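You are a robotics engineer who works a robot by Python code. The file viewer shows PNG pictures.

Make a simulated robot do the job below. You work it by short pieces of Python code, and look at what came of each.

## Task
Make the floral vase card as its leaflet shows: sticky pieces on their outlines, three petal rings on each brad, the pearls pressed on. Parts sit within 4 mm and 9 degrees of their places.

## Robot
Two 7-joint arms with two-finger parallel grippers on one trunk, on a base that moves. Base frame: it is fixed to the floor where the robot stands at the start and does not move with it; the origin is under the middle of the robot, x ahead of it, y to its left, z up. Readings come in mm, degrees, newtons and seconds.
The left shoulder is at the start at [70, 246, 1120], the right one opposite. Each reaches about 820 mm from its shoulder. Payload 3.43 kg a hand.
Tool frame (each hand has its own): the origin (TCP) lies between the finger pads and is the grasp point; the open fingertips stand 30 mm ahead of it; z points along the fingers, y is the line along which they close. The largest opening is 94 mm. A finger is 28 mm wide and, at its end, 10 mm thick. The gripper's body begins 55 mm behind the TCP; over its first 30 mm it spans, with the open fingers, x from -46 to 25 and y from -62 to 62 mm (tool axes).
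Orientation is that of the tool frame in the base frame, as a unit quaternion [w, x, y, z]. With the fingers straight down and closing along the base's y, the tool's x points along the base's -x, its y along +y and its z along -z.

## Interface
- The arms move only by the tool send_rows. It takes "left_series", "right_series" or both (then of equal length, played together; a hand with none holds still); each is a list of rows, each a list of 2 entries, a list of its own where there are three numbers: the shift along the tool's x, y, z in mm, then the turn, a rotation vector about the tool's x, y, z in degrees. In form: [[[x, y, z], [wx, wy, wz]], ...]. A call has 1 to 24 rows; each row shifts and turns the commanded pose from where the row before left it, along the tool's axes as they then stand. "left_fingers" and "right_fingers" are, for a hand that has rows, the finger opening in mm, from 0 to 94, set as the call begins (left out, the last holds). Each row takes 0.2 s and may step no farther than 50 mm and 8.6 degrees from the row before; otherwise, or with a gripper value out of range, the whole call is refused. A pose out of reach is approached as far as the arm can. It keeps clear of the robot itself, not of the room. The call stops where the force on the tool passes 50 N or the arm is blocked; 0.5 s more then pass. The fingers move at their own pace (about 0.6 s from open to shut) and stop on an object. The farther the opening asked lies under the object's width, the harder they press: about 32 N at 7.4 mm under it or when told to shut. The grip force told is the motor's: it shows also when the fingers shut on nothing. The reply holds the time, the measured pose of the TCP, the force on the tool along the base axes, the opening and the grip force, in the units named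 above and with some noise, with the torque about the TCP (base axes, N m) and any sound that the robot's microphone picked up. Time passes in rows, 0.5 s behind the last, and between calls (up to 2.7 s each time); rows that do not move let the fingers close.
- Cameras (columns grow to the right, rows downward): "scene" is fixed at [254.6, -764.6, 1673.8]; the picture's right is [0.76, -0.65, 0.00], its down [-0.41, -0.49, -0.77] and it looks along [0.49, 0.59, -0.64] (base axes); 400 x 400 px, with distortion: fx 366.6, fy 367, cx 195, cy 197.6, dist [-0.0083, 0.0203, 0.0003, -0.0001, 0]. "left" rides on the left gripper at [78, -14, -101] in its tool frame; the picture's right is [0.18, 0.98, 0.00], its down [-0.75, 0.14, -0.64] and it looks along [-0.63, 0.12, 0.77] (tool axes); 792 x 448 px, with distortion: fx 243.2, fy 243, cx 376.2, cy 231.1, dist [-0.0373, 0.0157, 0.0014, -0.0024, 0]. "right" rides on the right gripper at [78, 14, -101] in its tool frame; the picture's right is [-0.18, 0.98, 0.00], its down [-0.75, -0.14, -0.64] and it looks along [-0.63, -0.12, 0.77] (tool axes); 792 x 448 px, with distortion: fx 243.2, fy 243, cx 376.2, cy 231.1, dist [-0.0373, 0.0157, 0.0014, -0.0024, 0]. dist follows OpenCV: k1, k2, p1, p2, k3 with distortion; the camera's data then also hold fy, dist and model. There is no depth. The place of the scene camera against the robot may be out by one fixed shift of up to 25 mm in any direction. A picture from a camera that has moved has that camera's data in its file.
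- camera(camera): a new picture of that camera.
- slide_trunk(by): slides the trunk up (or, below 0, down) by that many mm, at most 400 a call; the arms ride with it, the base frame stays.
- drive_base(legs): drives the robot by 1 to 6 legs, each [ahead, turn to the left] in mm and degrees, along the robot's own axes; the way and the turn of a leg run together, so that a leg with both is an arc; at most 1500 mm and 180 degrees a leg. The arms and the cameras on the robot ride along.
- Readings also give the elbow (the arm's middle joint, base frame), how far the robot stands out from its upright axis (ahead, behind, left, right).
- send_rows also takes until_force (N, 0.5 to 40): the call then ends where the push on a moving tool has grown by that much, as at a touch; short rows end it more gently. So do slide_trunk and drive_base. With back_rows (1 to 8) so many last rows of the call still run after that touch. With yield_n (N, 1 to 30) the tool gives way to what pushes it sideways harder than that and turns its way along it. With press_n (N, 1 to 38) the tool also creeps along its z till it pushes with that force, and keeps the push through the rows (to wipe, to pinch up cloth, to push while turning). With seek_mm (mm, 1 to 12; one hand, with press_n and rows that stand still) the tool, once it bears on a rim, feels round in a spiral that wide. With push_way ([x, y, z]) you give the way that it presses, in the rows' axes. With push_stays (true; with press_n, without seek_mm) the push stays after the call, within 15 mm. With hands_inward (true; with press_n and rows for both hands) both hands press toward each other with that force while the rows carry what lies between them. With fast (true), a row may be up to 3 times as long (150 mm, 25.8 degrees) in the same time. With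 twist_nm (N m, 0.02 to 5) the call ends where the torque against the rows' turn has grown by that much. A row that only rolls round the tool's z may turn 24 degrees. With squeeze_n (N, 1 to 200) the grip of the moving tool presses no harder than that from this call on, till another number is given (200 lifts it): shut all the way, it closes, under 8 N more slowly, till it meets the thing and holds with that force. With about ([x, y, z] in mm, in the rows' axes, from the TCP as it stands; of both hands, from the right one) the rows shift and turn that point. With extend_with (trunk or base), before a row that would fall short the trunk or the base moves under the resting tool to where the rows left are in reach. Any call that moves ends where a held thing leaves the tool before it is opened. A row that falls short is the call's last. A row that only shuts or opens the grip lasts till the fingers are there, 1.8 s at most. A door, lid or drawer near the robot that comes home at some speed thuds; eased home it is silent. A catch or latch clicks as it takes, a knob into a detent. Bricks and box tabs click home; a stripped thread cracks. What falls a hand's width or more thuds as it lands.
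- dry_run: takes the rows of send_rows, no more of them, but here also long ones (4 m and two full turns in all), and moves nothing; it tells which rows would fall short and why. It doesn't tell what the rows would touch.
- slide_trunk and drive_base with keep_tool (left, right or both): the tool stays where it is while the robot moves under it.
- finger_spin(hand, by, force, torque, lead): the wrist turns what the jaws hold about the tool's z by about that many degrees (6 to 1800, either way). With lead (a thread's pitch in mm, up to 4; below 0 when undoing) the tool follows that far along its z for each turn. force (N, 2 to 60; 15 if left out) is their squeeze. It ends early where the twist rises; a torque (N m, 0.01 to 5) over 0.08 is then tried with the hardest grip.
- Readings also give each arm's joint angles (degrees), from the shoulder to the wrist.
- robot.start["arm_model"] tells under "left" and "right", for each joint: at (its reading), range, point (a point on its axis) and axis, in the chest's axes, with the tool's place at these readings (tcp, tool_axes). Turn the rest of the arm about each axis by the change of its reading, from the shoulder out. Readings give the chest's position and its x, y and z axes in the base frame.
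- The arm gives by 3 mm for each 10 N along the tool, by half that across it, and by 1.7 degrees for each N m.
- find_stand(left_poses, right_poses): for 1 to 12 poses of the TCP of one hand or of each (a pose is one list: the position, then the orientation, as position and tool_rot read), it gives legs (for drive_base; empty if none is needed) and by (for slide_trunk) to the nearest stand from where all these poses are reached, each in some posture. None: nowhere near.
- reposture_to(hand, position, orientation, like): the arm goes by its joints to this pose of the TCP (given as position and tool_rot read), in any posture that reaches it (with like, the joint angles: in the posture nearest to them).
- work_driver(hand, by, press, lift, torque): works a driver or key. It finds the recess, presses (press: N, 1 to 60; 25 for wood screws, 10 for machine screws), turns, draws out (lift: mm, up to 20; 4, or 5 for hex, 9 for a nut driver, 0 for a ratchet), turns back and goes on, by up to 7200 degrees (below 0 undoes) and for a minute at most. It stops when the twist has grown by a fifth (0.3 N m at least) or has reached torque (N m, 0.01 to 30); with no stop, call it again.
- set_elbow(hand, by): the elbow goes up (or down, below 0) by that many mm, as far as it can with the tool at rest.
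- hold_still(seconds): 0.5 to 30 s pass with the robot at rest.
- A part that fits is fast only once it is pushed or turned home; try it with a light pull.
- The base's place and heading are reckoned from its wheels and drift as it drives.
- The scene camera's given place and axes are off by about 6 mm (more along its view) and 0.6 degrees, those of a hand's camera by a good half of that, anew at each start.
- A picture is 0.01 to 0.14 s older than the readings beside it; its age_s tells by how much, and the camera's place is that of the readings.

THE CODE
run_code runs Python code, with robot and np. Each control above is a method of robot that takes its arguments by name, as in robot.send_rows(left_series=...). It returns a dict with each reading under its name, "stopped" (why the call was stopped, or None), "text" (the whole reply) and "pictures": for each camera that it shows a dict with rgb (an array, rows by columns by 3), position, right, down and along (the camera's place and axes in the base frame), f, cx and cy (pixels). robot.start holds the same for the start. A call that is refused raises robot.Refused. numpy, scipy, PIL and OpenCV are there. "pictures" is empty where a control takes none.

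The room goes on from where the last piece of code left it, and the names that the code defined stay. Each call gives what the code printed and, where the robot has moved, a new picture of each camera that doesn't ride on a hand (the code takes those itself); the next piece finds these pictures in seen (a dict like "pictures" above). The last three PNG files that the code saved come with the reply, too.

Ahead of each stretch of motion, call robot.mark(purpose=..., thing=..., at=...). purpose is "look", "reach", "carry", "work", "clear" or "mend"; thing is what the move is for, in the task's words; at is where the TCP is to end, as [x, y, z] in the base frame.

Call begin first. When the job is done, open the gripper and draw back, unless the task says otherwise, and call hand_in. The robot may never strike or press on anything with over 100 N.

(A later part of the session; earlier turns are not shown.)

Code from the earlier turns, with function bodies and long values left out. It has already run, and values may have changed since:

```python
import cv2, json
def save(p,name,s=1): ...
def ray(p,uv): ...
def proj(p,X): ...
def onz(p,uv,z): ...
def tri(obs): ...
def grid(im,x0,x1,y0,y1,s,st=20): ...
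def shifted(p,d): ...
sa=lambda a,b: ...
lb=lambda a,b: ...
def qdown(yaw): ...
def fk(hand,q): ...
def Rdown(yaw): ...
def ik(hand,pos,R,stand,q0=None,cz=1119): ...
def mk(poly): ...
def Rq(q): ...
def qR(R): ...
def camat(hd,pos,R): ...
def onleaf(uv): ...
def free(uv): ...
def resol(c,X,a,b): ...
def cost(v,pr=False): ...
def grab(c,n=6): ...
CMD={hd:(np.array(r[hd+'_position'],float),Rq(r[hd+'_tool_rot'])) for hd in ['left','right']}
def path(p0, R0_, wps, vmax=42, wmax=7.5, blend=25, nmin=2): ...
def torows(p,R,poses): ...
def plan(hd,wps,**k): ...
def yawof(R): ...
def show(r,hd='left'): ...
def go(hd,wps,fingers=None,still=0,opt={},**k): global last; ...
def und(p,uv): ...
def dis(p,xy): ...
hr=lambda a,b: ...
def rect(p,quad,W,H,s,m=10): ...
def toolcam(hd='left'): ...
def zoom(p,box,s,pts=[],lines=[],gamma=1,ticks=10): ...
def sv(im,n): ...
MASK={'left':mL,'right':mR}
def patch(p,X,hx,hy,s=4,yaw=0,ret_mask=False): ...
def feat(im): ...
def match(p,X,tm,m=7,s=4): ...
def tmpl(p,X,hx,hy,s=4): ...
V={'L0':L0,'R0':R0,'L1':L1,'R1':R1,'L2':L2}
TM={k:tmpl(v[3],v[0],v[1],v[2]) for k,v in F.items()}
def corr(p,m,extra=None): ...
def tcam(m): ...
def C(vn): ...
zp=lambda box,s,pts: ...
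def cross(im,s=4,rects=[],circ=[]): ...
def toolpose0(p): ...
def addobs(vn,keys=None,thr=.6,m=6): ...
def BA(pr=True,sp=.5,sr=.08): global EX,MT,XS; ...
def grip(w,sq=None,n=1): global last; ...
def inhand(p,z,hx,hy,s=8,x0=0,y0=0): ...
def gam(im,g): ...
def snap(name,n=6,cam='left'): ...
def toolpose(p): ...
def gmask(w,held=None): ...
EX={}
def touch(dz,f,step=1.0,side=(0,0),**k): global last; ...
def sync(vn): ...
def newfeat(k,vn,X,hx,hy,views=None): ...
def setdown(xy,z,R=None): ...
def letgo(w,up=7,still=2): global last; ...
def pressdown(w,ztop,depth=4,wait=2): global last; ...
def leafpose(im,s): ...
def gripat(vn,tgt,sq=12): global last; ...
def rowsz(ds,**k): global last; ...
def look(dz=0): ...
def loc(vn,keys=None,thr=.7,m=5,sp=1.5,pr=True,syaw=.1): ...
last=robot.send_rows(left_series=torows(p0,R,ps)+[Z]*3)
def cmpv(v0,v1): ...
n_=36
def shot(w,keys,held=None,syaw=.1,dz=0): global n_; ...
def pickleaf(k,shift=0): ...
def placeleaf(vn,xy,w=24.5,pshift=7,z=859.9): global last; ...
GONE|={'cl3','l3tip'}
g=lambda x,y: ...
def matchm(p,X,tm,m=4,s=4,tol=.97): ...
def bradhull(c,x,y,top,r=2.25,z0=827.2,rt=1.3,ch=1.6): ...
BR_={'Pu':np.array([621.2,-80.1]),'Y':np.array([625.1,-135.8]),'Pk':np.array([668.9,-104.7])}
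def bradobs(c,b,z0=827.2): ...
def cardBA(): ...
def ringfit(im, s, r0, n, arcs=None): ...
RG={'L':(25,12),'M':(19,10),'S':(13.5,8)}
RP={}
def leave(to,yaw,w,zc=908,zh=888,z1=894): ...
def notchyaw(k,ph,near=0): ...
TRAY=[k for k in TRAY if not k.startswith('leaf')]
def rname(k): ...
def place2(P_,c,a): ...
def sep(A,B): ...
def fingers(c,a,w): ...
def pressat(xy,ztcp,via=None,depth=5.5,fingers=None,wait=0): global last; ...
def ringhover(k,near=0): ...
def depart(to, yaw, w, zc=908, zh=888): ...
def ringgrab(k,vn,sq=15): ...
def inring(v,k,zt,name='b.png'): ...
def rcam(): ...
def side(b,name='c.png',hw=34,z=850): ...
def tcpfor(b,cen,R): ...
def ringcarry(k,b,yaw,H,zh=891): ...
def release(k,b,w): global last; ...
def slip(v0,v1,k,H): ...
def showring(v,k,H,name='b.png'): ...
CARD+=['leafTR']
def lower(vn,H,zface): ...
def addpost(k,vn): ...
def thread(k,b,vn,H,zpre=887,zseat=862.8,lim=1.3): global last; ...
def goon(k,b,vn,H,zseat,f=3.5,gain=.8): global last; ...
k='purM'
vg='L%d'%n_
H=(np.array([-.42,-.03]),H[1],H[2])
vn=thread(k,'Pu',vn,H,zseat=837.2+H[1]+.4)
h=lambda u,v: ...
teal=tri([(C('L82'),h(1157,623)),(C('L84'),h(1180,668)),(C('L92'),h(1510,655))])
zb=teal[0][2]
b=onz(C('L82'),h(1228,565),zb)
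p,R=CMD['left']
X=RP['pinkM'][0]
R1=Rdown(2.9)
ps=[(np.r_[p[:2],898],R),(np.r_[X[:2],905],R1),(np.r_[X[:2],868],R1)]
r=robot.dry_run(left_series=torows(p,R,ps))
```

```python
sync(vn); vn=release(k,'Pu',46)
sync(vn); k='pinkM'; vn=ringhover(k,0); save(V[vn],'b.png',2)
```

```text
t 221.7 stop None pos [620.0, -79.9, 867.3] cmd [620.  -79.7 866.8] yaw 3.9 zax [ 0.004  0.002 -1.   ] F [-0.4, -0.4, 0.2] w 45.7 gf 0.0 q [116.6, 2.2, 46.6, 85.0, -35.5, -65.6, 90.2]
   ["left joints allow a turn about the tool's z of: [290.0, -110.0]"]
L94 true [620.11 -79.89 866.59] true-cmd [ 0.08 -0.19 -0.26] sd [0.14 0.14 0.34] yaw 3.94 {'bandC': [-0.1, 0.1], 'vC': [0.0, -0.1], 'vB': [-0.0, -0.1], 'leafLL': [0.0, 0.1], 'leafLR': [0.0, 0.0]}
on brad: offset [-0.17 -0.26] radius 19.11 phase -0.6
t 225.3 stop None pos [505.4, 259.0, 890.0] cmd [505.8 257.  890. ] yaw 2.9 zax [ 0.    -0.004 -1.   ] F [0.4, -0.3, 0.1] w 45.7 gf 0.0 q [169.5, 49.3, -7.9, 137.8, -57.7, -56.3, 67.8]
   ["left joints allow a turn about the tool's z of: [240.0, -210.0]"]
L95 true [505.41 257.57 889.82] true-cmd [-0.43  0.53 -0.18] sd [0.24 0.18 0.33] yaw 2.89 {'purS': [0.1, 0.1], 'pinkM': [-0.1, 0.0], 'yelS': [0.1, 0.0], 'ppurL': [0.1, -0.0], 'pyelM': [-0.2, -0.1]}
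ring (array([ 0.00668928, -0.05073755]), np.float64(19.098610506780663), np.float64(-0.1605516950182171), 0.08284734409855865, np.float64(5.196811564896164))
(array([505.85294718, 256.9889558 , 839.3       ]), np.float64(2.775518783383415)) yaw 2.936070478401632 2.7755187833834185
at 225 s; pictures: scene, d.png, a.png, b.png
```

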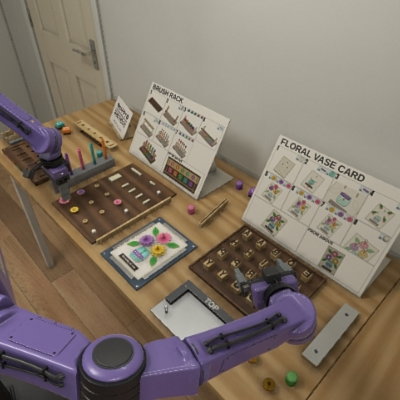

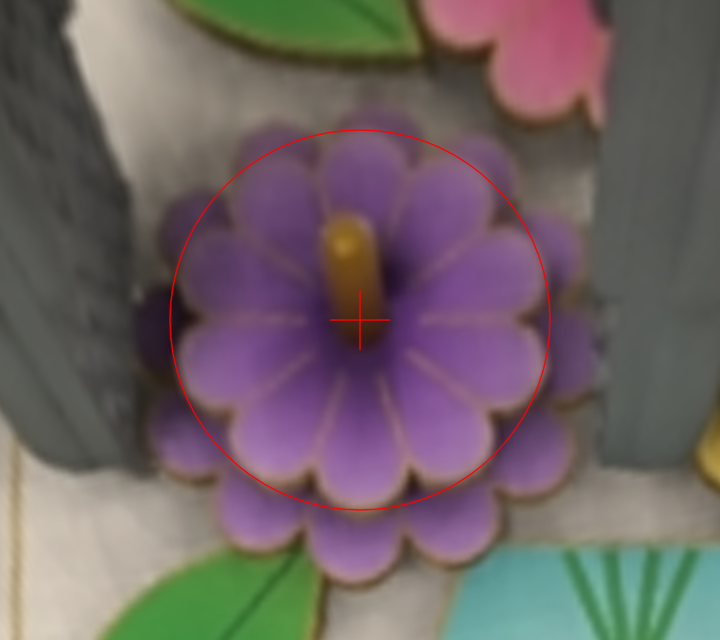

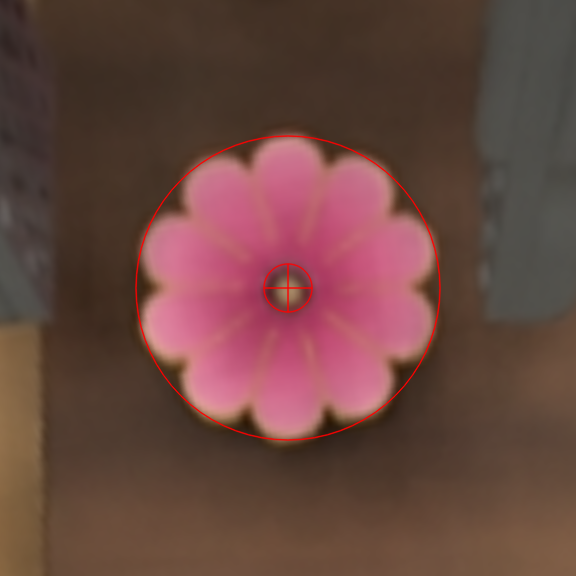

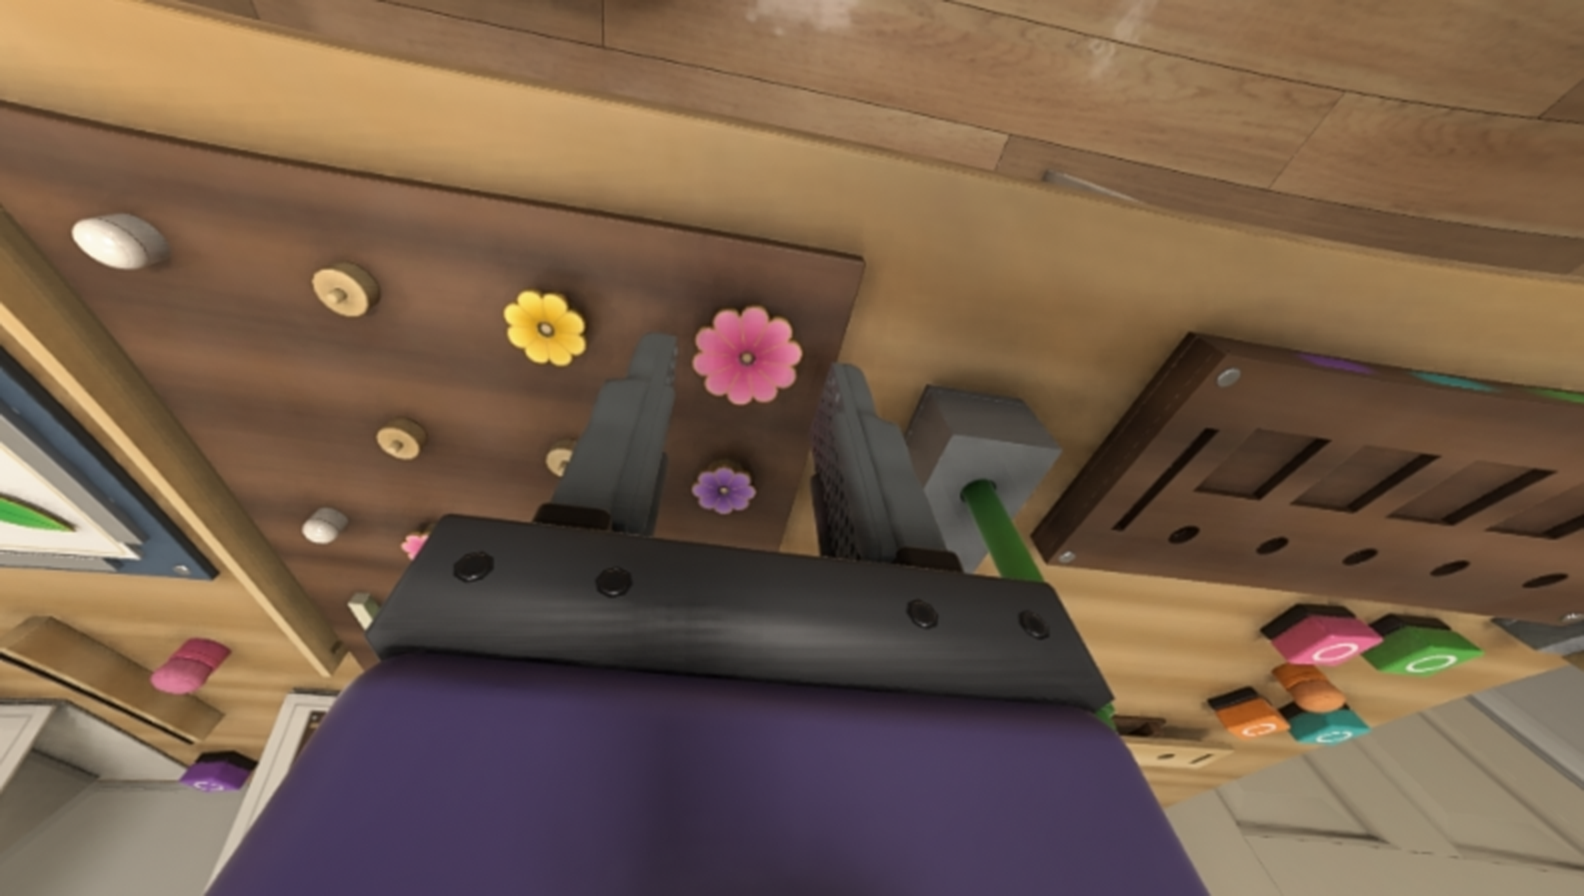

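```python
vh_pinkM=vn
H=ringgrab(k,vn); vg='L%d'%n_; showring(vg,k,H,'d.png')
assert 32<last['left_gripper_width']<37 and np.linalg.norm(H[0])<1.6
sync(vg); vn=ringcarry(k,'Pk',3.8,H,zh=889); slip(vg,vn,k,H); showring(vn,k,H); showring(vg,k,H,'d.png')
```

```text
t 226.3 stop None pos [505.5, 259.7, 868.5] cmd [505.9 257.  868.5] yaw 2.9 zax [ 0.    -0.004 -1.   ] F [-0.2, 0.0, -0.7] w 45.7 gf 0.2 q [163.9, 49.4, -6.6, 136.9, -62.5, -52.8, 69.4]
   ["left joints allow a turn about the tool's z of: [250.0, -210.0]"]
L96 true [506.52 257.1  868.68] true-cmd [0.67 0.11 0.18] sd [0.26 0.2  0.33] yaw 2.85 {'pinkM': [-0.0, -0.0], 'ppurL': [0.0, 0.0], 'pyelM': [-0.1, -0.0]}
t 228.2 stop None pos [505.0, 260.0, 868.3] cmd [505.9 257.  868.5] yaw 2.9 zax [ 0.    -0.006 -1.   ] F [0.2, 1.2, 0.0] w 34.6 gf 12.6 q [164.0, 49.3, -6.8, 136.9, -62.6, -52.6, 69.4]
   ["left joints allow a turn about the tool's z of: [250.0, -210.0]"]
L97 true [506.03 257.49 868.47] true-cmd [ 0.18  0.5  -0.03] sd [0.38 0.32 0.51] yaw 2.84 {'yelS': [0.0, 0.0], 'ppurL': [0.0, 0.0], 'pyelM': [-0.1, -0.1]}
in hand: centre (tool x,y) [-0.56  0.01] z 29.17 radius 19.54 phase 0.7 res 0.16
t 231.4 stop None pos [666.2, -104.5, 887.4] cmd [ 668.  -104.5  889. ] yaw 3.7 zax [-0.002 -0.004 -1.   ] F [0.9, -0.9, 0.0] w 34.6 gf 13.1 q [115.0, -5.9, 42.8, 67.7, -21.7, -71.8, 80.7]
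   ["left joints allow a turn about the tool's z of: [280.0, -100.0]"]
L98 true [ 666.47 -106.    888.78] true-cmd [-1.55 -1.53 -0.22] sd [0.17 0.38 0.75] yaw 3.95 {'vC': [-0.1, -0.0], 'leafLL': [0.0, 0.0]}
slip (tool x,y) 0.625 -0.125 ncc 0.62
at 231 s; pictures: scene, a.png, b.png, d.png
```

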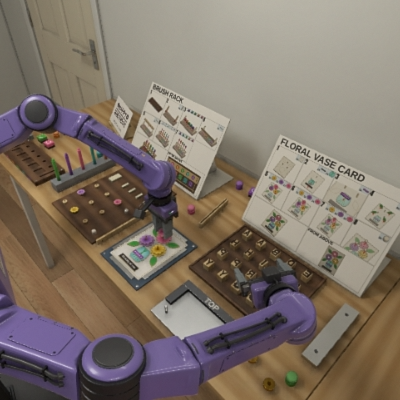

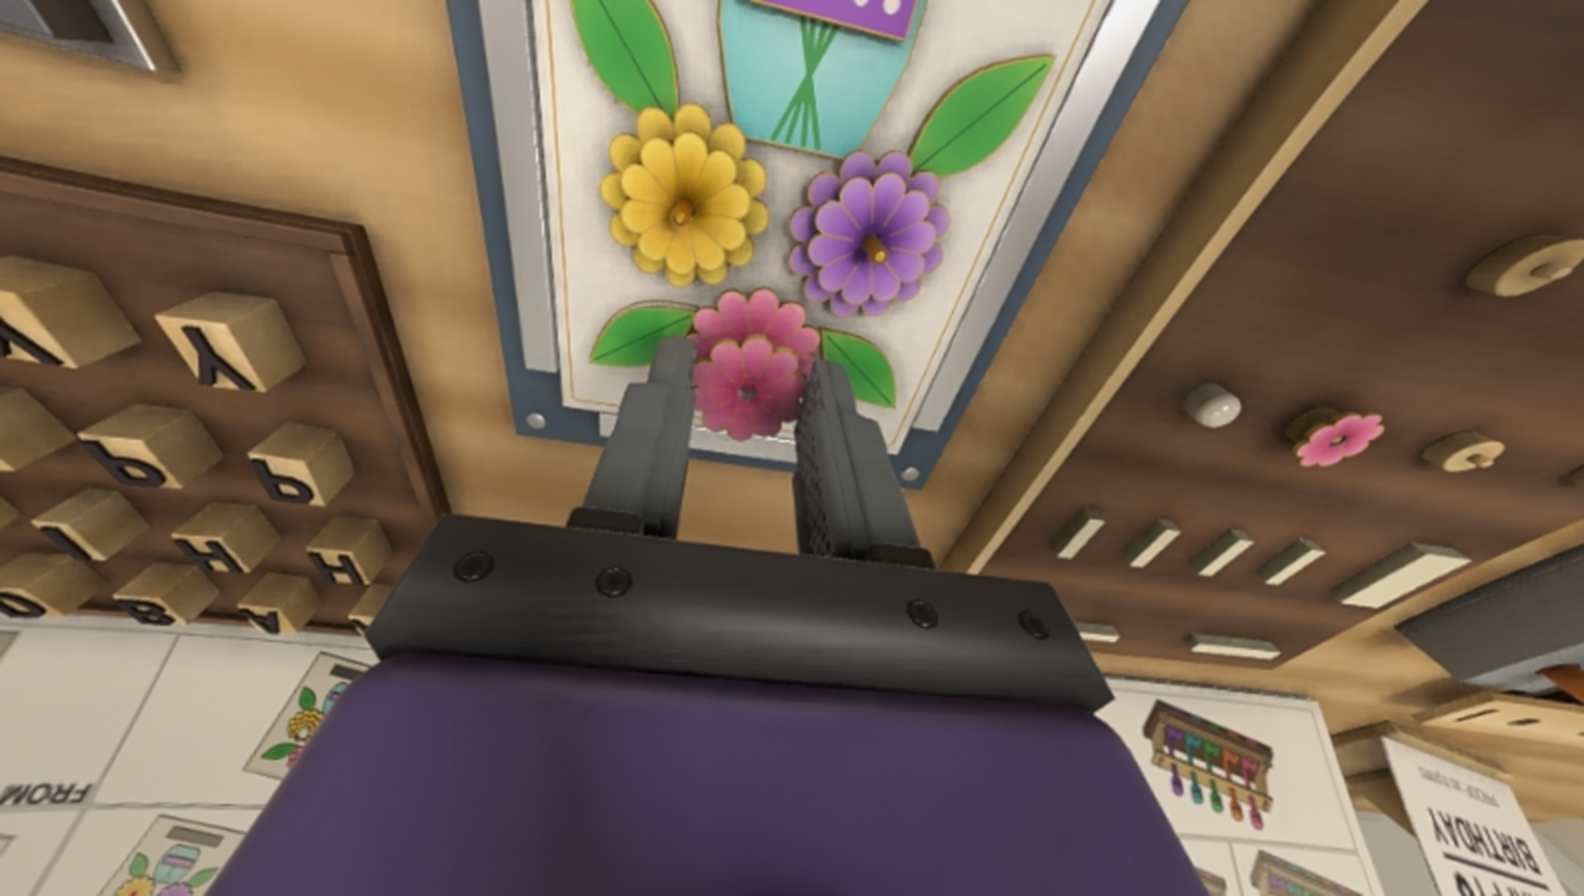

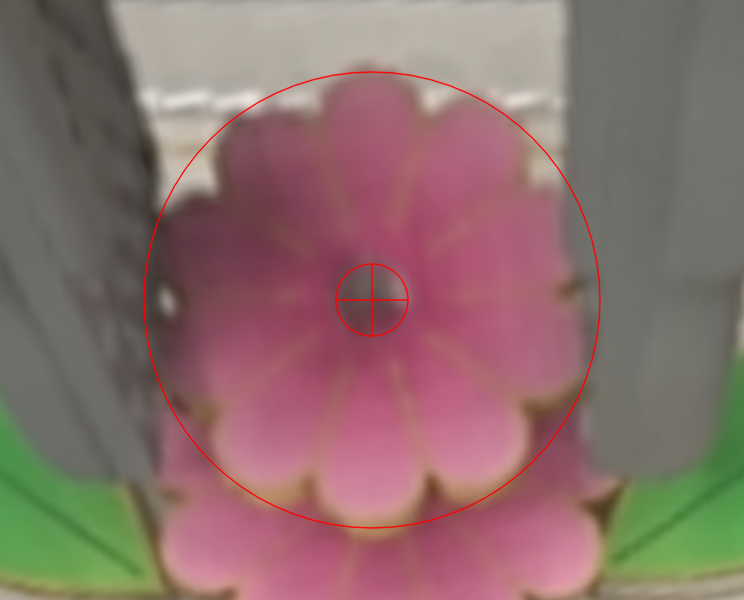

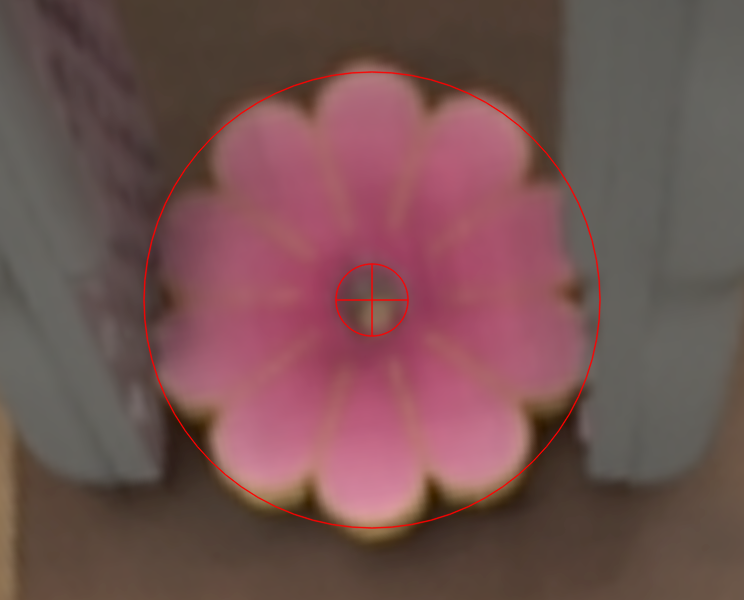

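```python
print({k_:XS[k_].round(1) for k_ in CARD})
def addf(nm,v,uv,z,hx,hy):
    X=onz(C(v),h(*uv),z);XS[nm]=X;TM[nm]=tmpl(C(v),X,hx,hy)
    if nm not in CARD: CARD.append(nm)
    print(nm,X.round(1))
zl=XS['leafTR'][2]
addf('tipTR','L92',(540,432),zl,8,8)
addf('vTop','L92',(678,262),XS['vC'][2],8,12)
addf('tipLL','L92',(870,222),zl,9,9)
XS['ringYM']=np.r_[BR_['Y']+np.array([-12,0]),837.2];TM['ringYM']=tmpl(C('L92'),XS['ringYM'],8,14);CARD.append('ringYM')
for v in ['L85','L88','L93','L94','L98']:
    loc(v,CARD,syaw=.5)
c=C('L98');sv(np.hstack([cross(patch(c,np.r_[BR_[b],849.5],10,10,20,3.8),20,circ=[2.3]) for b in ('Pu','Y')]),'a.png')
```

```text
{'kBL': array([517.1, -50. , 827.1]), 'kBR': array([ 526.2, -178.9,  827.2]), 'banC': array([ 534.4, -113.4,  830.1]), 'bandC': array([ 570.5, -109.6,  833.1]), 'vC': array([ 588.8, -109.9,  830.2]), 'vB': array([ 556. , -111.9,  830.1]), 'kTR': array([ 703.4, -165. ,  827.2]), 'kTL': array([694.2, -37.8, 827.2]), 'leafTL': array([665.5, -63.7, 829.2]), 'leafLL': array([581.2, -57.8, 829.4]), 'leafLR': array([ 586. , -162. ,  829.6]), 'leafTR': array([ 675. , -150. ,  829.6])}
tipTR [ 680.5 -154.1  829.6]
vTop [ 598.  -109.2  830.2]
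tipLL [571.3 -53.7 829.6]
L85 true [ 623.32 -136.19  889.8 ] true-cmd [-0.8  -0.77  0.8 ] sd [0.15 0.19 0.33] yaw 3.80 {'kBL': [0.1, -0.1], 'banC': [-0.1, 0.2], 'bandC': [-0.2, 0.1], 'vC': [-0.1, 0.0], 'vB': [-0.1, -0.2], 'leafLL': [-0.0, 0.2], 'leafLR': [0.4, -0.3], 'vTop': [-0.1, -0.0], 'tipLL': [0.3, 0.1]}
L88 true [ 624.76 -135.22  866.53] true-cmd [ 0.67 -0.41 -0.69] sd [0.14 0.14 0.28] yaw 3.56 {'kBL': [-0.3, 1.3], 'bandC': [-0.2, -0.2], 'vC': [-0.0, 0.0], 'vB': [-0.1, -0.8], 'leafLL': [0.8, -0.1], 'leafLR': [0.0, 0.1], 'vTop': [0.0, 0.1], 'tipLL': [1.4, -0.4], 'ringYM': [-0.4, 0.3]}
L93 true [620.03 -79.7  866.82] true-cmd [-0.36 -0.24 -0.09] sd [0.12 0.11 0.26] yaw 3.99 {'bandC': [-0.1, 0.1], 'vC': [-0.0, -0.1], 'vB': [-0.0, -0.1], 'leafLL': [0.0, 0.0], 'leafLR': [0.1, -0.0], 'tipLL': [-0.0, -0.0], 'ringYM': [0.0, 0.1]}
L94 true [620.12 -79.88 866.57] true-cmd [ 0.08 -0.18 -0.28] sd [0.12 0.12 0.28] yaw 3.96 {'bandC': [-0.1, 0.1], 'vC': [0.0, -0.1], 'vB': [-0.0, -0.1], 'leafLL': [0.0, 0.1], 'leafLR': [-0.0, 0.0], 'vTop': [0.1, 0.0], 'tipLL': [-0.1, -0.0]}
L98 true [ 666.38 -105.91  888.65] true-cmd [-1.63 -1.44 -0.35] sd [0.13 0.22 0.42] yaw 4.03 {'vC': [-0.1, 0.1], 'leafLL': [-0.2, 0.3], 'vTop': [-0.0, -0.1], 'tipLL': [0.2, -0.3], 'ringYM': [0.1, -0.1]}
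at 231 s; pictures: a.png
```

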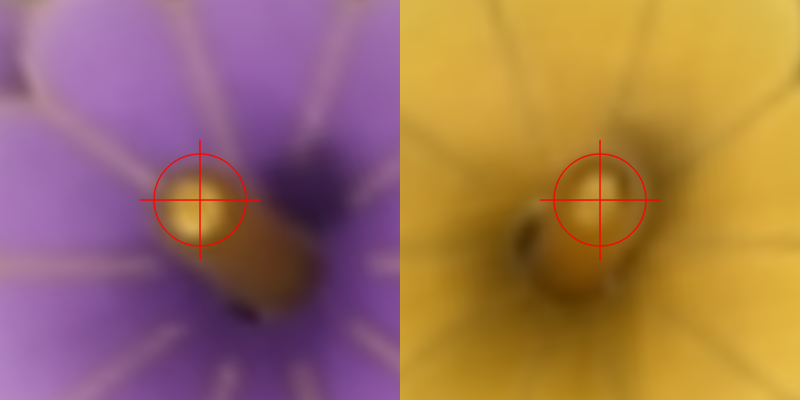

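```python
H=(np.array([-.9,0.]),H[1],H[2]); vn=thread(k,'Pk',vn,H,zseat=837.2+H[1]+.4)
```

```text
miss [1.29 1.42]
t 232.1 stop None pos [668.5, -103.9, 886.5] cmd [ 667.7 -104.5  887. ] yaw 3.8 zax [-0.002 -0.004 -1.   ] F [0.4, -0.6, -0.2] w 34.6 gf 12.5 q [114.8, -5.7, 42.6, 67.5, -21.8, -71.7, 80.4]
   ["left joints allow a turn about the tool's z of: [280.0, -100.0]"]
L99 true [ 668.06 -104.29  887.68] true-cmd [0.39 0.19 0.68] sd [0.14 0.18 0.42] yaw 4.07 {'vC': [-0.1, -0.2], 'kTR': [-0.0, -0.5], 'leafLL': [0.4, -0.1], 'vTop': [-0.2, 0.4], 'ringYM': [0.0, 0.3]}
miss [-0.39 -0.19]
t 234.6 stop None pos [668.4, -102.6, 865.6] cmd [ 667.7 -104.5  866.8] yaw 3.7 zax [-0.002 -0.002 -1.   ] F [-0.1, 0.8, -0.5] w 34.6 gf 11.6 q [112.5, -6.0, 42.2, 67.1, -23.9, -69.9, 80.3]
   ["left joints allow a turn about the tool's z of: [280.0, -110.0]"]
L100 true [ 667.56 -103.64  867.55] true-cmd [-0.11  0.85  0.78] sd [0.26 0.43 0.86] yaw 4.21 {'vC': [0.1, -1.9], 'vTop': [-0.3, 0.6], 'ringYM': [0.1, 0.2]}
hole-brad [-0.13  0.81] ring face z 838.4
at 235 s; pictures: scene, b.png, c.png
```

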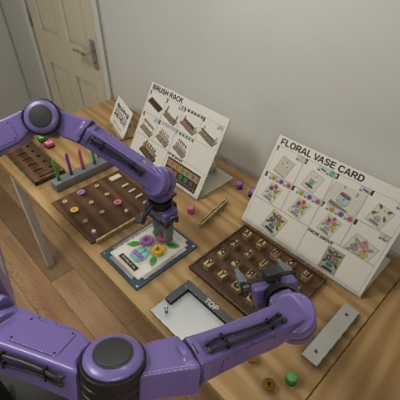

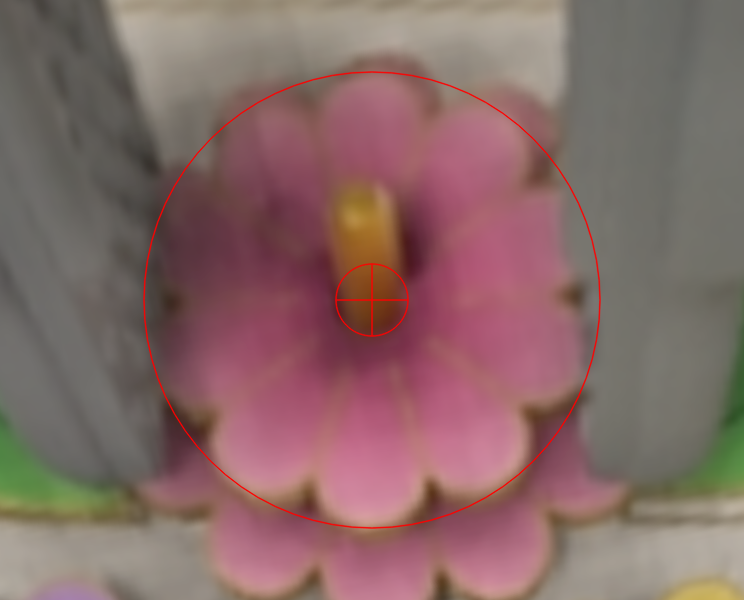

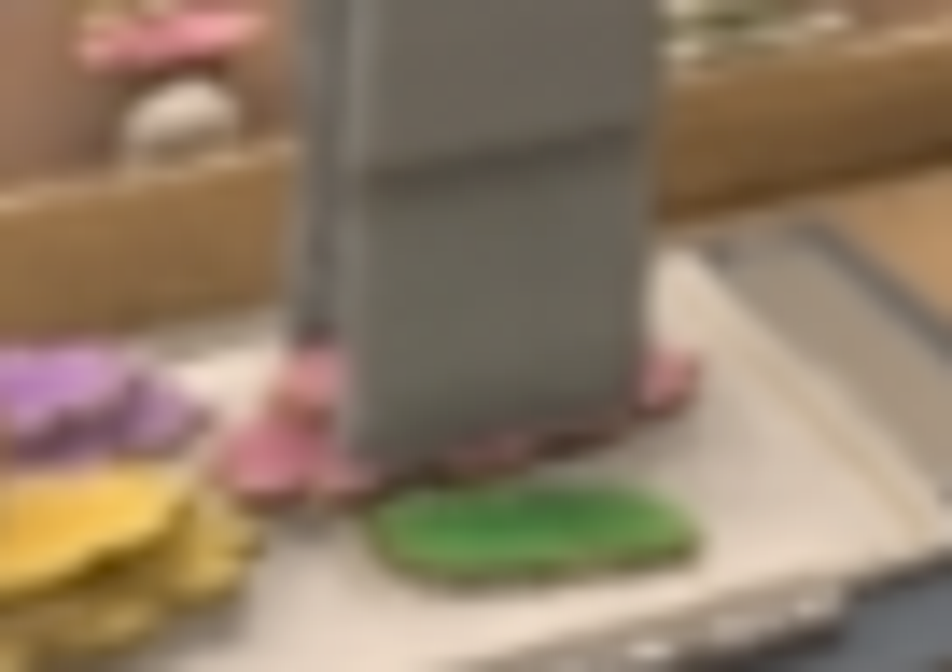

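```python
def ringhover(k,near=0,w=None):
    X,ph=RP[k];yaw=notchyaw(k,ph,near);r0,n=RG[k[-1]];w=w or 2*r0+8
    robot.mark(purpose='reach',thing=rname(k),at=[float(X[0]),float(X[1]),868.6])
    depart(X,yaw,w,zh=890)
    vn=shot(w,TRAY);c=C(vn)
    im=patch(c,X,36,36,8,yaw);o=ringfit(im,8,r0,n,arcs=[(180,125),(0,35)]);print('ring',o)
    a=np.radians(yaw);cen=X+np.r_[np.array([[np.cos(a),-np.sin(a)],[np.sin(a),np.cos(a)]])@o[0],0];RP[k]=(cen,o[2]+yaw);print(RP[k],'yaw',yaw,notchyaw(k,o[2]+yaw,yaw))
    sv(cross(patch(c,cen,26,26,12,yaw),12,circ=[r0,3]),'a.png')
    return vn
def ringgrab(k,vn,sq=15):
    X,ph=RP[k];r0,n=RG[k[-1]];c=sync(vn);tg=np.r_[X[:2],868.5];R=Rdown(notchyaw(k,ph,yawof(CMD['left'][1])));w=last['left_gripper_width']
    go('left',[(tg+[0,0,9],R),(tg,None)],vmax=16)
    v2=shot(w,TRAY);gripat(v2,tg,sq);GONE.add(k)
    v3=shot(2*r0,TRAY,(r0+2,r0));zt=C(v3)['t'][2]-839.3
    return inring(v3,k,zt)
print([ (kk,notchyaw(kk,RP[kk][1],0)) for kk in ('yelS','purS','pinkS')])
CMD['left']=(np.array([667.6,-104.0,867.0]),CMD['left'][1])
vn=release(k,'Pk',41.5)
addpost('purM',vh_pinkM) if False else None
k='yelS'; vn=ringhover(k,0,41.5); save(V[vn],'b.png',2)
```

```text
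[('yelS', np.float64(4.423908962966806)), ('purS', np.float64(-12.675546932117506)), ('pinkS', np.float64(15.416882752668755))]
t 235.1 stop None pos [668.5, -102.8, 865.6] cmd [ 667.6 -104.   867. ] yaw 3.8 zax [-0.002 -0.002 -1.   ] F [-0.4, 0.4, -0.1] w 41.7 gf 0.0 q [112.5, -6.0, 42.2, 67.0, -23.9, -69.9, 80.3]
   ["left joints allow a turn about the tool's z of: [280.0, -110.0]"]
L101 true [ 667.57 -103.73  867.58] true-cmd [-0.03  0.27  0.58] sd [0.26 0.43 0.86] yaw 4.27 {'vC': [0.1, -1.9], 'vTop': [-0.3, 0.6], 'ringYM': [0.1, 0.1]}
on brad: offset [-0.06  0.94] radius 19.15 phase 0.6
t 237.9 stop None pos [511.0, 190.6, 889.4] cmd [510.6 189.2 890. ] yaw 4.4 zax [ 0.004  0.    -1.   ] F [-0.2, 0.3, 0.1] w 41.7 gf 0.0 q [155.6, 38.2, 9.9, 136.5, -54.0, -49.8, 78.0]
   ["left joints allow a turn about the tool's z of: [270.0, -180.0]"]
L102 true [512.33 188.37 889.29] true-cmd [ 1.69 -0.85 -0.71] sd [0.34 0.18 0.54] yaw 4.34 {'yelS': [0.0, -0.0], 'ppinkL': [-0.2, -0.0], 'ppurL': [0.1, 0.0]}
ring (array([0.0088759 , 0.03288719]), np.float64(13.488059668122242), np.float64(22.385124992256507), 0.08519710282972293, np.float64(4.603056469146355))
(array([510.64701569, 189.24975483, 839.3       ]), np.float64(26.809033955223313)) yaw 4.423908962966806 4.309033955223313
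at 238 s; pictures: scene, d.png, a.png, b.png
```

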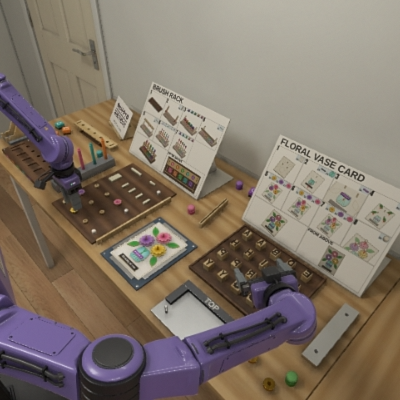

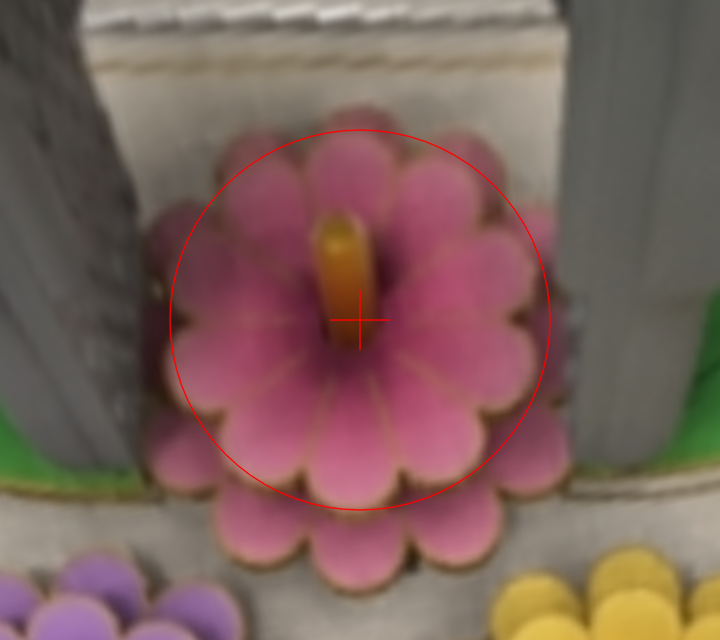

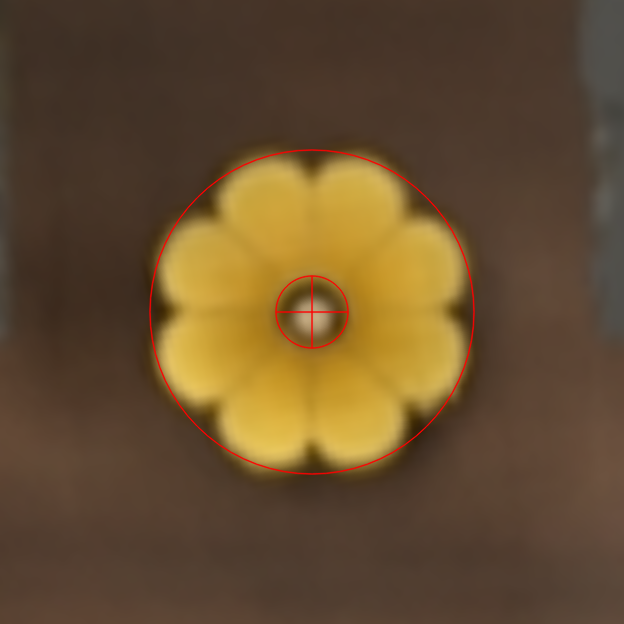

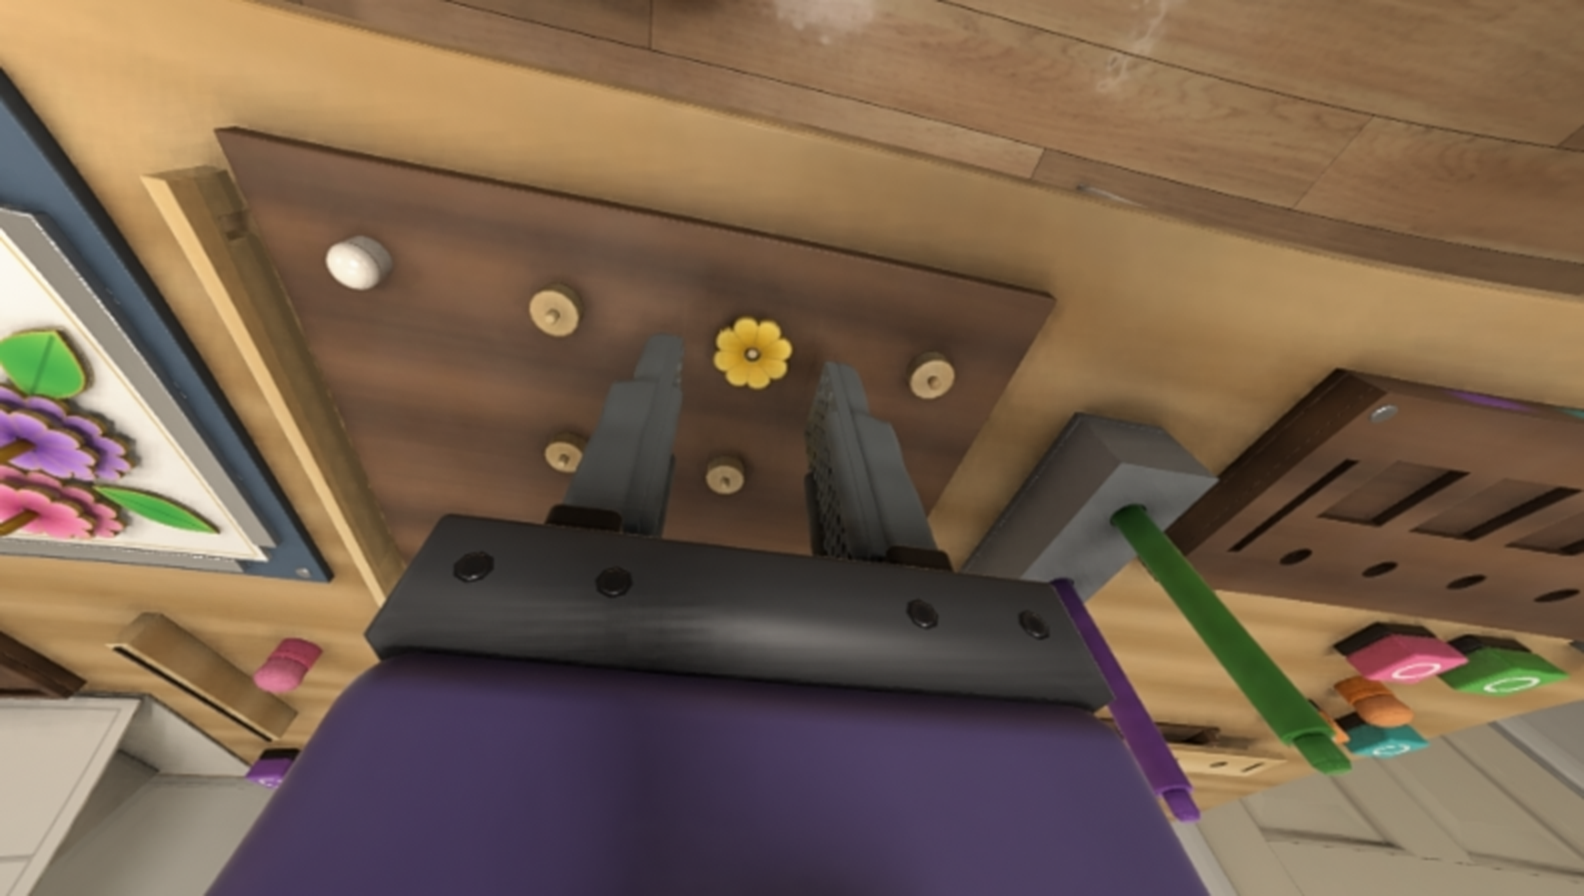

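```python
addpost('pinkM',vn); vh_yelS=vn
H=ringgrab(k,vn); vg='L%d'%n_; showring(vg,k,H,'d.png')
assert 21<last['left_gripper_width']<27 and np.linalg.norm(H[0])<1.6
sync(vg); vn=ringcarry(k,'Y',3.8,H,zh=889); slip(vg,vn,k,H); showring(vn,k,H); showring(vg,k,H,'d.png')
```

```text
t 238.8 stop None pos [509.2, 191.8, 869.3] cmd [510.6 189.2 868.5] yaw 4.4 zax [ 0.002  0.002 -1.   ] F [-0.3, -0.2, -0.4] w 41.7 gf 0.0 q [151.8, 36.6, 9.3, 136.2, -58.5, -45.6, 79.4]
   ["left joints allow a turn about the tool's z of: [270.0, -190.0]"]
L103 true [510.56 189.91 868.99] true-cmd [-0.08  0.66  0.49] sd [0.32 0.16 0.44] yaw 4.34 {'yelS': [0.0, 0.0], 'ppinkL': [-0.1, -0.0], 'ppurL': [0.0, -0.0]}
t 240.4 stop None pos [510.5, 189.8, 867.9] cmd [510.6 189.2 868.5] yaw 4.4 zax [ 0.002  0.002 -1.   ] F [-0.5, -0.5, 0.4] w 25.3 gf 14.8 q [151.4, 37.0, 9.8, 136.1, -59.0, -46.0, 80.2]
   ["left joints allow a turn about the tool's z of: [270.0, -190.0]"]
L104 true [510.28 189.09 867.84] true-cmd [-0.37 -0.16 -0.66] sd [0.23 0.19 0.33] yaw 4.33 {'ppurL': [0.0, -0.0], 'ppinkM': [-0.0, -0.0]}
in hand: centre (tool x,y) [-0.52 -0.01] z 28.54 radius 13.45 phase -22.2 res 0.09
t 243.8 stop None pos [624.1, -133.3, 889.5] cmd [ 624.  -135.4  889. ] yaw 3.8 zax [ 0.004  0.002 -1.   ] F [0.4, -0.3, 0.1] w 25.3 gf 15.7 q [118.6, -9.5, 44.0, 73.3, -21.9, -68.9, 86.3]
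   ["left joints allow a turn about the tool's z of: [290.0, -70.0]"]
L105 true [ 624.44 -134.06  887.08] true-cmd [ 0.48  1.35 -1.92] sd [0.26 0.28 1.01] yaw 3.59 {'kBL': [-2.2, 7.3], 'bandC': [-0.0, -0.2], 'vC': [0.1, 0.2], 'vB': [0.1, -1.0], 'leafLL': [2.0, -0.3], 'leafLR': [-1.0, -0.0], 'vTop': [0.0, 0.7], 'tipLL': [2.7, -0.4]}
slip (tool x,y) 0.625 -0.375 ncc 0.50
at 244 s; pictures: scene, a.png, b.png, d.png
```

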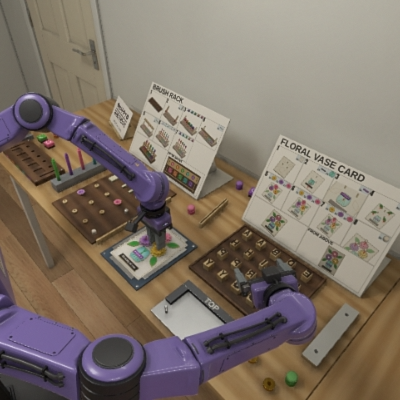

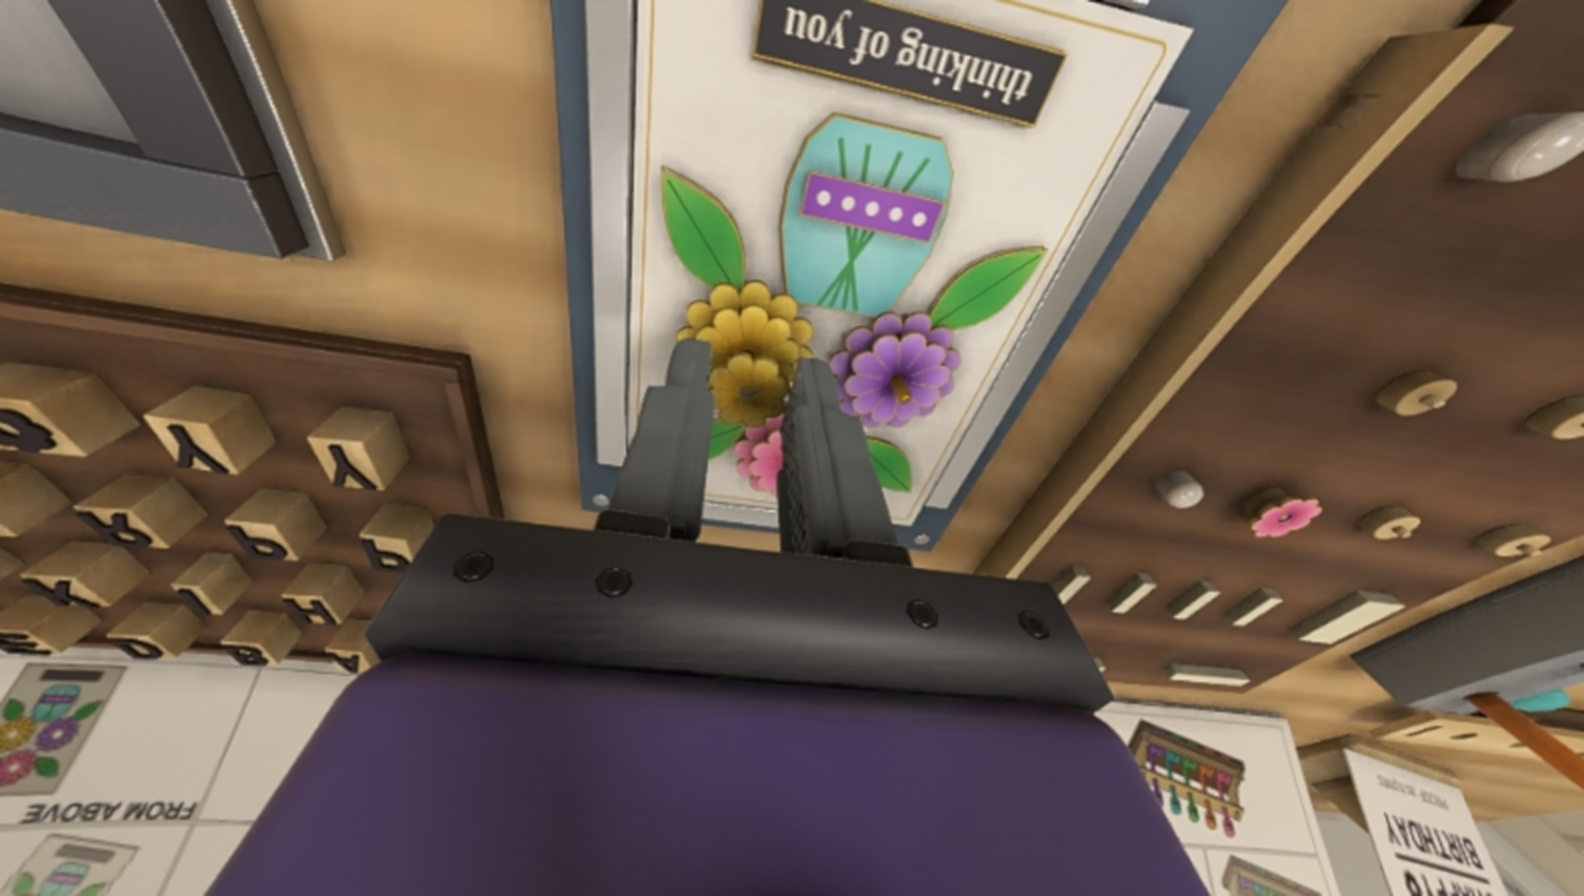

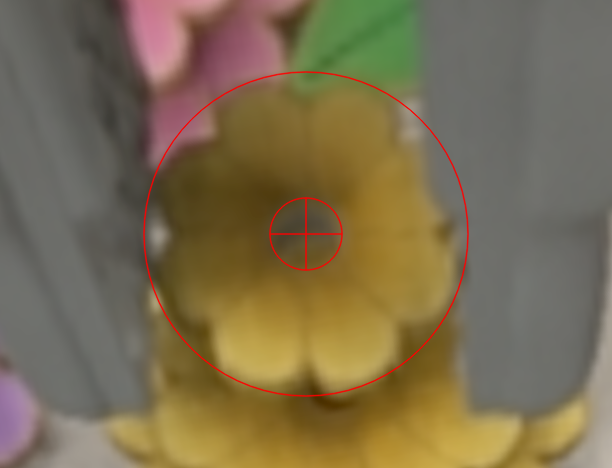

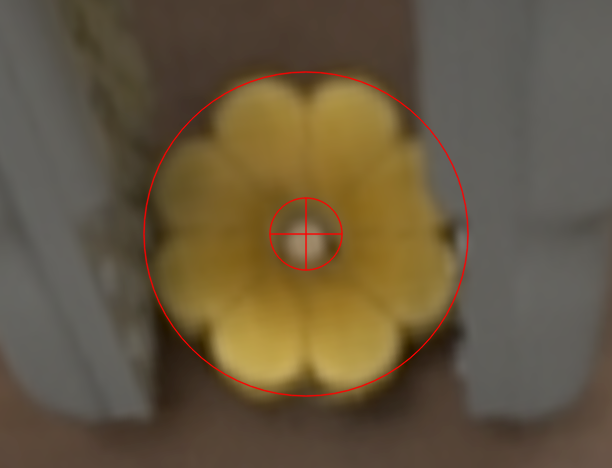

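```python
ks=[x for x in CARD if x!='kBL']
for v in ['L105','L88','L100','L101']:
    EX.pop(v,None); loc(v,ks,syaw=.5); 
    c=C(v);print('   rd',V[v]['rd'][0], 'EX',EX[v].round(2))
EX.pop('L105');loc('L105',CARD,syaw=.5)
EX.pop('L105');loc('L105',ks,syaw=.5)
c=C('L105');sv(np.hstack([cross(patch(c,np.r_[BR_['Pu'],849.5],10,10,20,3.8),20,circ=[2.3]),cross(patch(c,XS['kBL'],10,10,20,3.8),20),cross(patch(C('L85'),XS['kBL'],10,10,20,3.8),20)]),'a.png')
```

```text
L105 true [ 624.08 -134.53  889.81] true-cmd [0.12 0.88 0.81] sd [0.17 0.21 0.49] yaw 3.91 {'bandC': [-0.3, 0.0], 'vC': [-0.2, -0.0], 'vB': [-0.1, -0.2], 'leafLL': [-0.0, 0.1], 'leafLR': [0.5, -0.1], 'vTop': [-0.1, 0.2], 'tipLL': [0.4, 0.0]}
   rd [ 624.1 -133.3  889.5] EX [-0.36 -0.03  0.51  0.03  0.    0.08]
L88 true [ 624.58 -135.39  867.45] true-cmd [ 0.48 -0.58  0.23] sd [0.14 0.17 0.37] yaw 3.78 {'bandC': [-0.3, 0.1], 'vC': [-0.1, 0.0], 'vB': [-0.1, -0.1], 'leafLL': [-0.1, 0.2], 'leafLR': [0.7, -0.0], 'vTop': [-0.1, 0.0], 'tipLL': [0.7, -0.1], 'ringYM': [-0.2, -0.1]}
   rd [ 624.5 -134.6  866.8] EX [-0.08 -0.61  0.24  0.04  0.01 -0.01]
L100 true [ 667.56 -103.64  867.55] true-cmd [-0.11  0.85  0.78] sd [0.26 0.43 0.86] yaw 4.21 {'vC': [0.1, -1.9], 'vTop': [-0.3, 0.6], 'ringYM': [0.1, 0.2]}
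   rd [ 668.4 -102.6  865.6] EX [-0.65  0.35  1.36 -0.    0.01  0.47]
L101 true [ 667.57 -103.73  867.58] true-cmd [-0.03  0.27  0.58] sd [0.26 0.43 0.86] yaw 4.27 {'vC': [0.1, -1.9], 'vTop': [-0.3, 0.6], 'ringYM': [0.1, 0.1]}
   rd [ 668.5 -102.8  865.6] EX [-0.62  0.07  1.29 -0.    0.01  0.5 ]
L105 true [ 624.44 -134.06  887.08] true-cmd [ 0.48  1.35 -1.92] sd [0.26 0.28 1.01] yaw 3.59 {'kBL': [-2.2, 7.3], 'bandC': [-0.0, -0.2], 'vC': [0.1, 0.2], 'vB': [0.1, -1.0], 'leafLL': [2.0, -0.3], 'leafLR': [-1.0, -0.0], 'vTop': [0.0, 0.7], 'tipLL': [2.7, -0.4]}
L105 true [ 624.08 -134.53  889.81] true-cmd [0.12 0.88 0.81] sd [0.17 0.21 0.49] yaw 3.91 {'bandC': [-0.3, 0.0], 'vC': [-0.2, -0.0], 'vB': [-0.1, -0.2], 'leafLL': [-0.0, 0.1], 'leafLR': [0.5, -0.1], 'vTop': [-0.1, 0.2], 'tipLL': [0.4, 0.0]}
at 244 s; pictures: a.png
```

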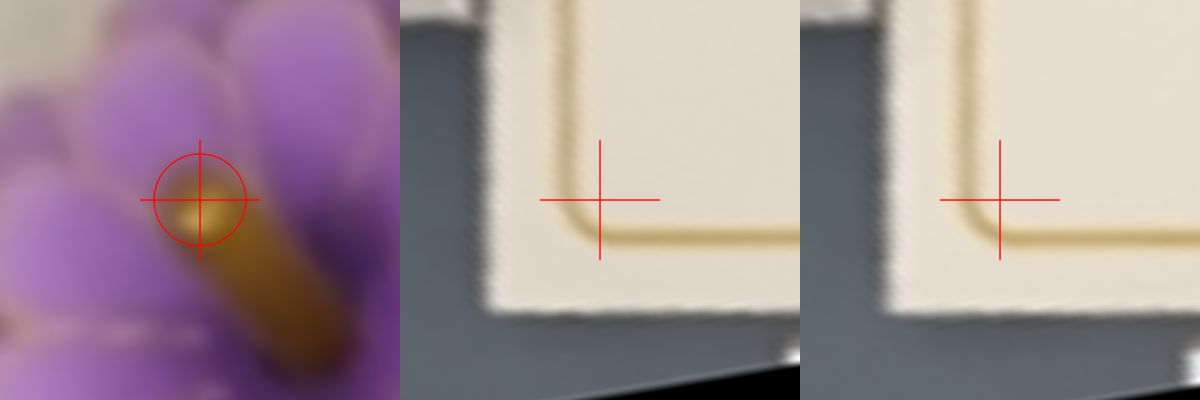

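```python
def patch(p,X,hx,hy,s=4,yaw=0,ret_mask=False):
    a=np.radians(yaw);ex=np.array([np.cos(a),np.sin(a),0]);ey=np.array([-np.sin(a),np.cos(a),0])
    xs=hx-(np.arange(int(2*hx*s))+.5)/s; ys=hy-(np.arange(int(2*hy*s))+.5)/s
    W=np.array(X)+xs[:,None,None]*ex+ys[None,:,None]*ey
    uv=proj(p,W).astype(np.float32)
    im=cv2.remap(p['rgb'],uv[...,0],uv[...,1],cv2.INTER_CUBIC,borderMode=cv2.BORDER_REPLICATE)
    if ret_mask: return im,cv2.remap(p.get('mask',MASK[p['cam']]),uv[...,0],uv[...,1],cv2.INTER_NEAREST,borderValue=0)
    return im
_match0=match
def match(p,X,tm,m=7,s=4):
    hx,hy=tm.shape[0]/2/s+3,tm.shape[1]/2/s+3
    uv=proj(p,np.array(X)+np.array([[a*hx,b*hy,0] for a in(-1,1) for b in(-1,1)]))
    if uv.min()<0 or uv[:,0].max()>791 or uv[:,1].max()>447: return None
    return _match0(p,X,tm,m,s)
for v in ['L88','L100','L105']:
    EX.pop(v,None); loc(v,CARD,syaw=.5)
vn='L105'; H=(np.array([-.55,0.]),28.9,H[2])
vn=thread(k,'Y',vn,H,zseat=842.2+H[1]+.5)
```

```text
L88 true [ 624.58 -135.39  867.45] true-cmd [ 0.48 -0.58  0.23] sd [0.14 0.17 0.37] yaw 3.78 {'bandC': [-0.3, 0.1], 'vC': [-0.1, 0.0], 'vB': [-0.1, -0.1], 'leafLL': [-0.1, 0.2], 'leafLR': [0.7, -0.0], 'vTop': [-0.1, 0.0], 'tipLL': [0.7, -0.1], 'ringYM': [-0.2, -0.1]}
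L100 true [ 667.94 -103.99  866.51] true-cmd [ 0.27  0.5  -0.26] sd [0.17 0.35 0.86] yaw 3.88 {'vTop': [0.0, -0.1], 'ringYM': [-0.0, 0.1]}
L105 true [ 624.08 -134.53  889.81] true-cmd [0.12 0.88 0.81] sd [0.17 0.21 0.49] yaw 3.91 {'bandC': [-0.3, 0.0], 'vC': [-0.2, -0.0], 'vB': [-0.1, -0.2], 'leafLL': [-0.0, 0.1], 'leafLR': [0.5, -0.1], 'vTop': [-0.1, 0.2], 'tipLL': [0.4, 0.0]}
miss [-0.16 -0.9 ]
t 246.4 stop None pos [623.9, -133.2, 872.2] cmd [ 623.9 -135.4  871.6] yaw 3.8 zax [ 0.004  0.002 -1.   ] F [-0.4, 0.8, -0.2] w 25.3 gf 14.9 q [115.9, -9.7, 43.9, 72.6, -24.5, -67.5, 86.9]
   ["left joints allow a turn about the tool's z of: [290.0, -70.0]"]
L106 true [ 623.72 -135.05  871.81] true-cmd [-0.21  0.38  0.21] sd [0.15 0.18 0.41] yaw 3.86 {'bandC': [-0.3, 0.0], 'vC': [-0.1, 0.0], 'vB': [-0.2, -0.2], 'leafLL': [-0.2, 0.1], 'leafLR': [0.4, -0.0], 'vTop': [-0.0, -0.0], 'tipLL': [0.6, 0.1]}
hole-brad [-0.12  0.44] ring face z 842.9
at 246 s; pictures: scene, b.png, c.png
```

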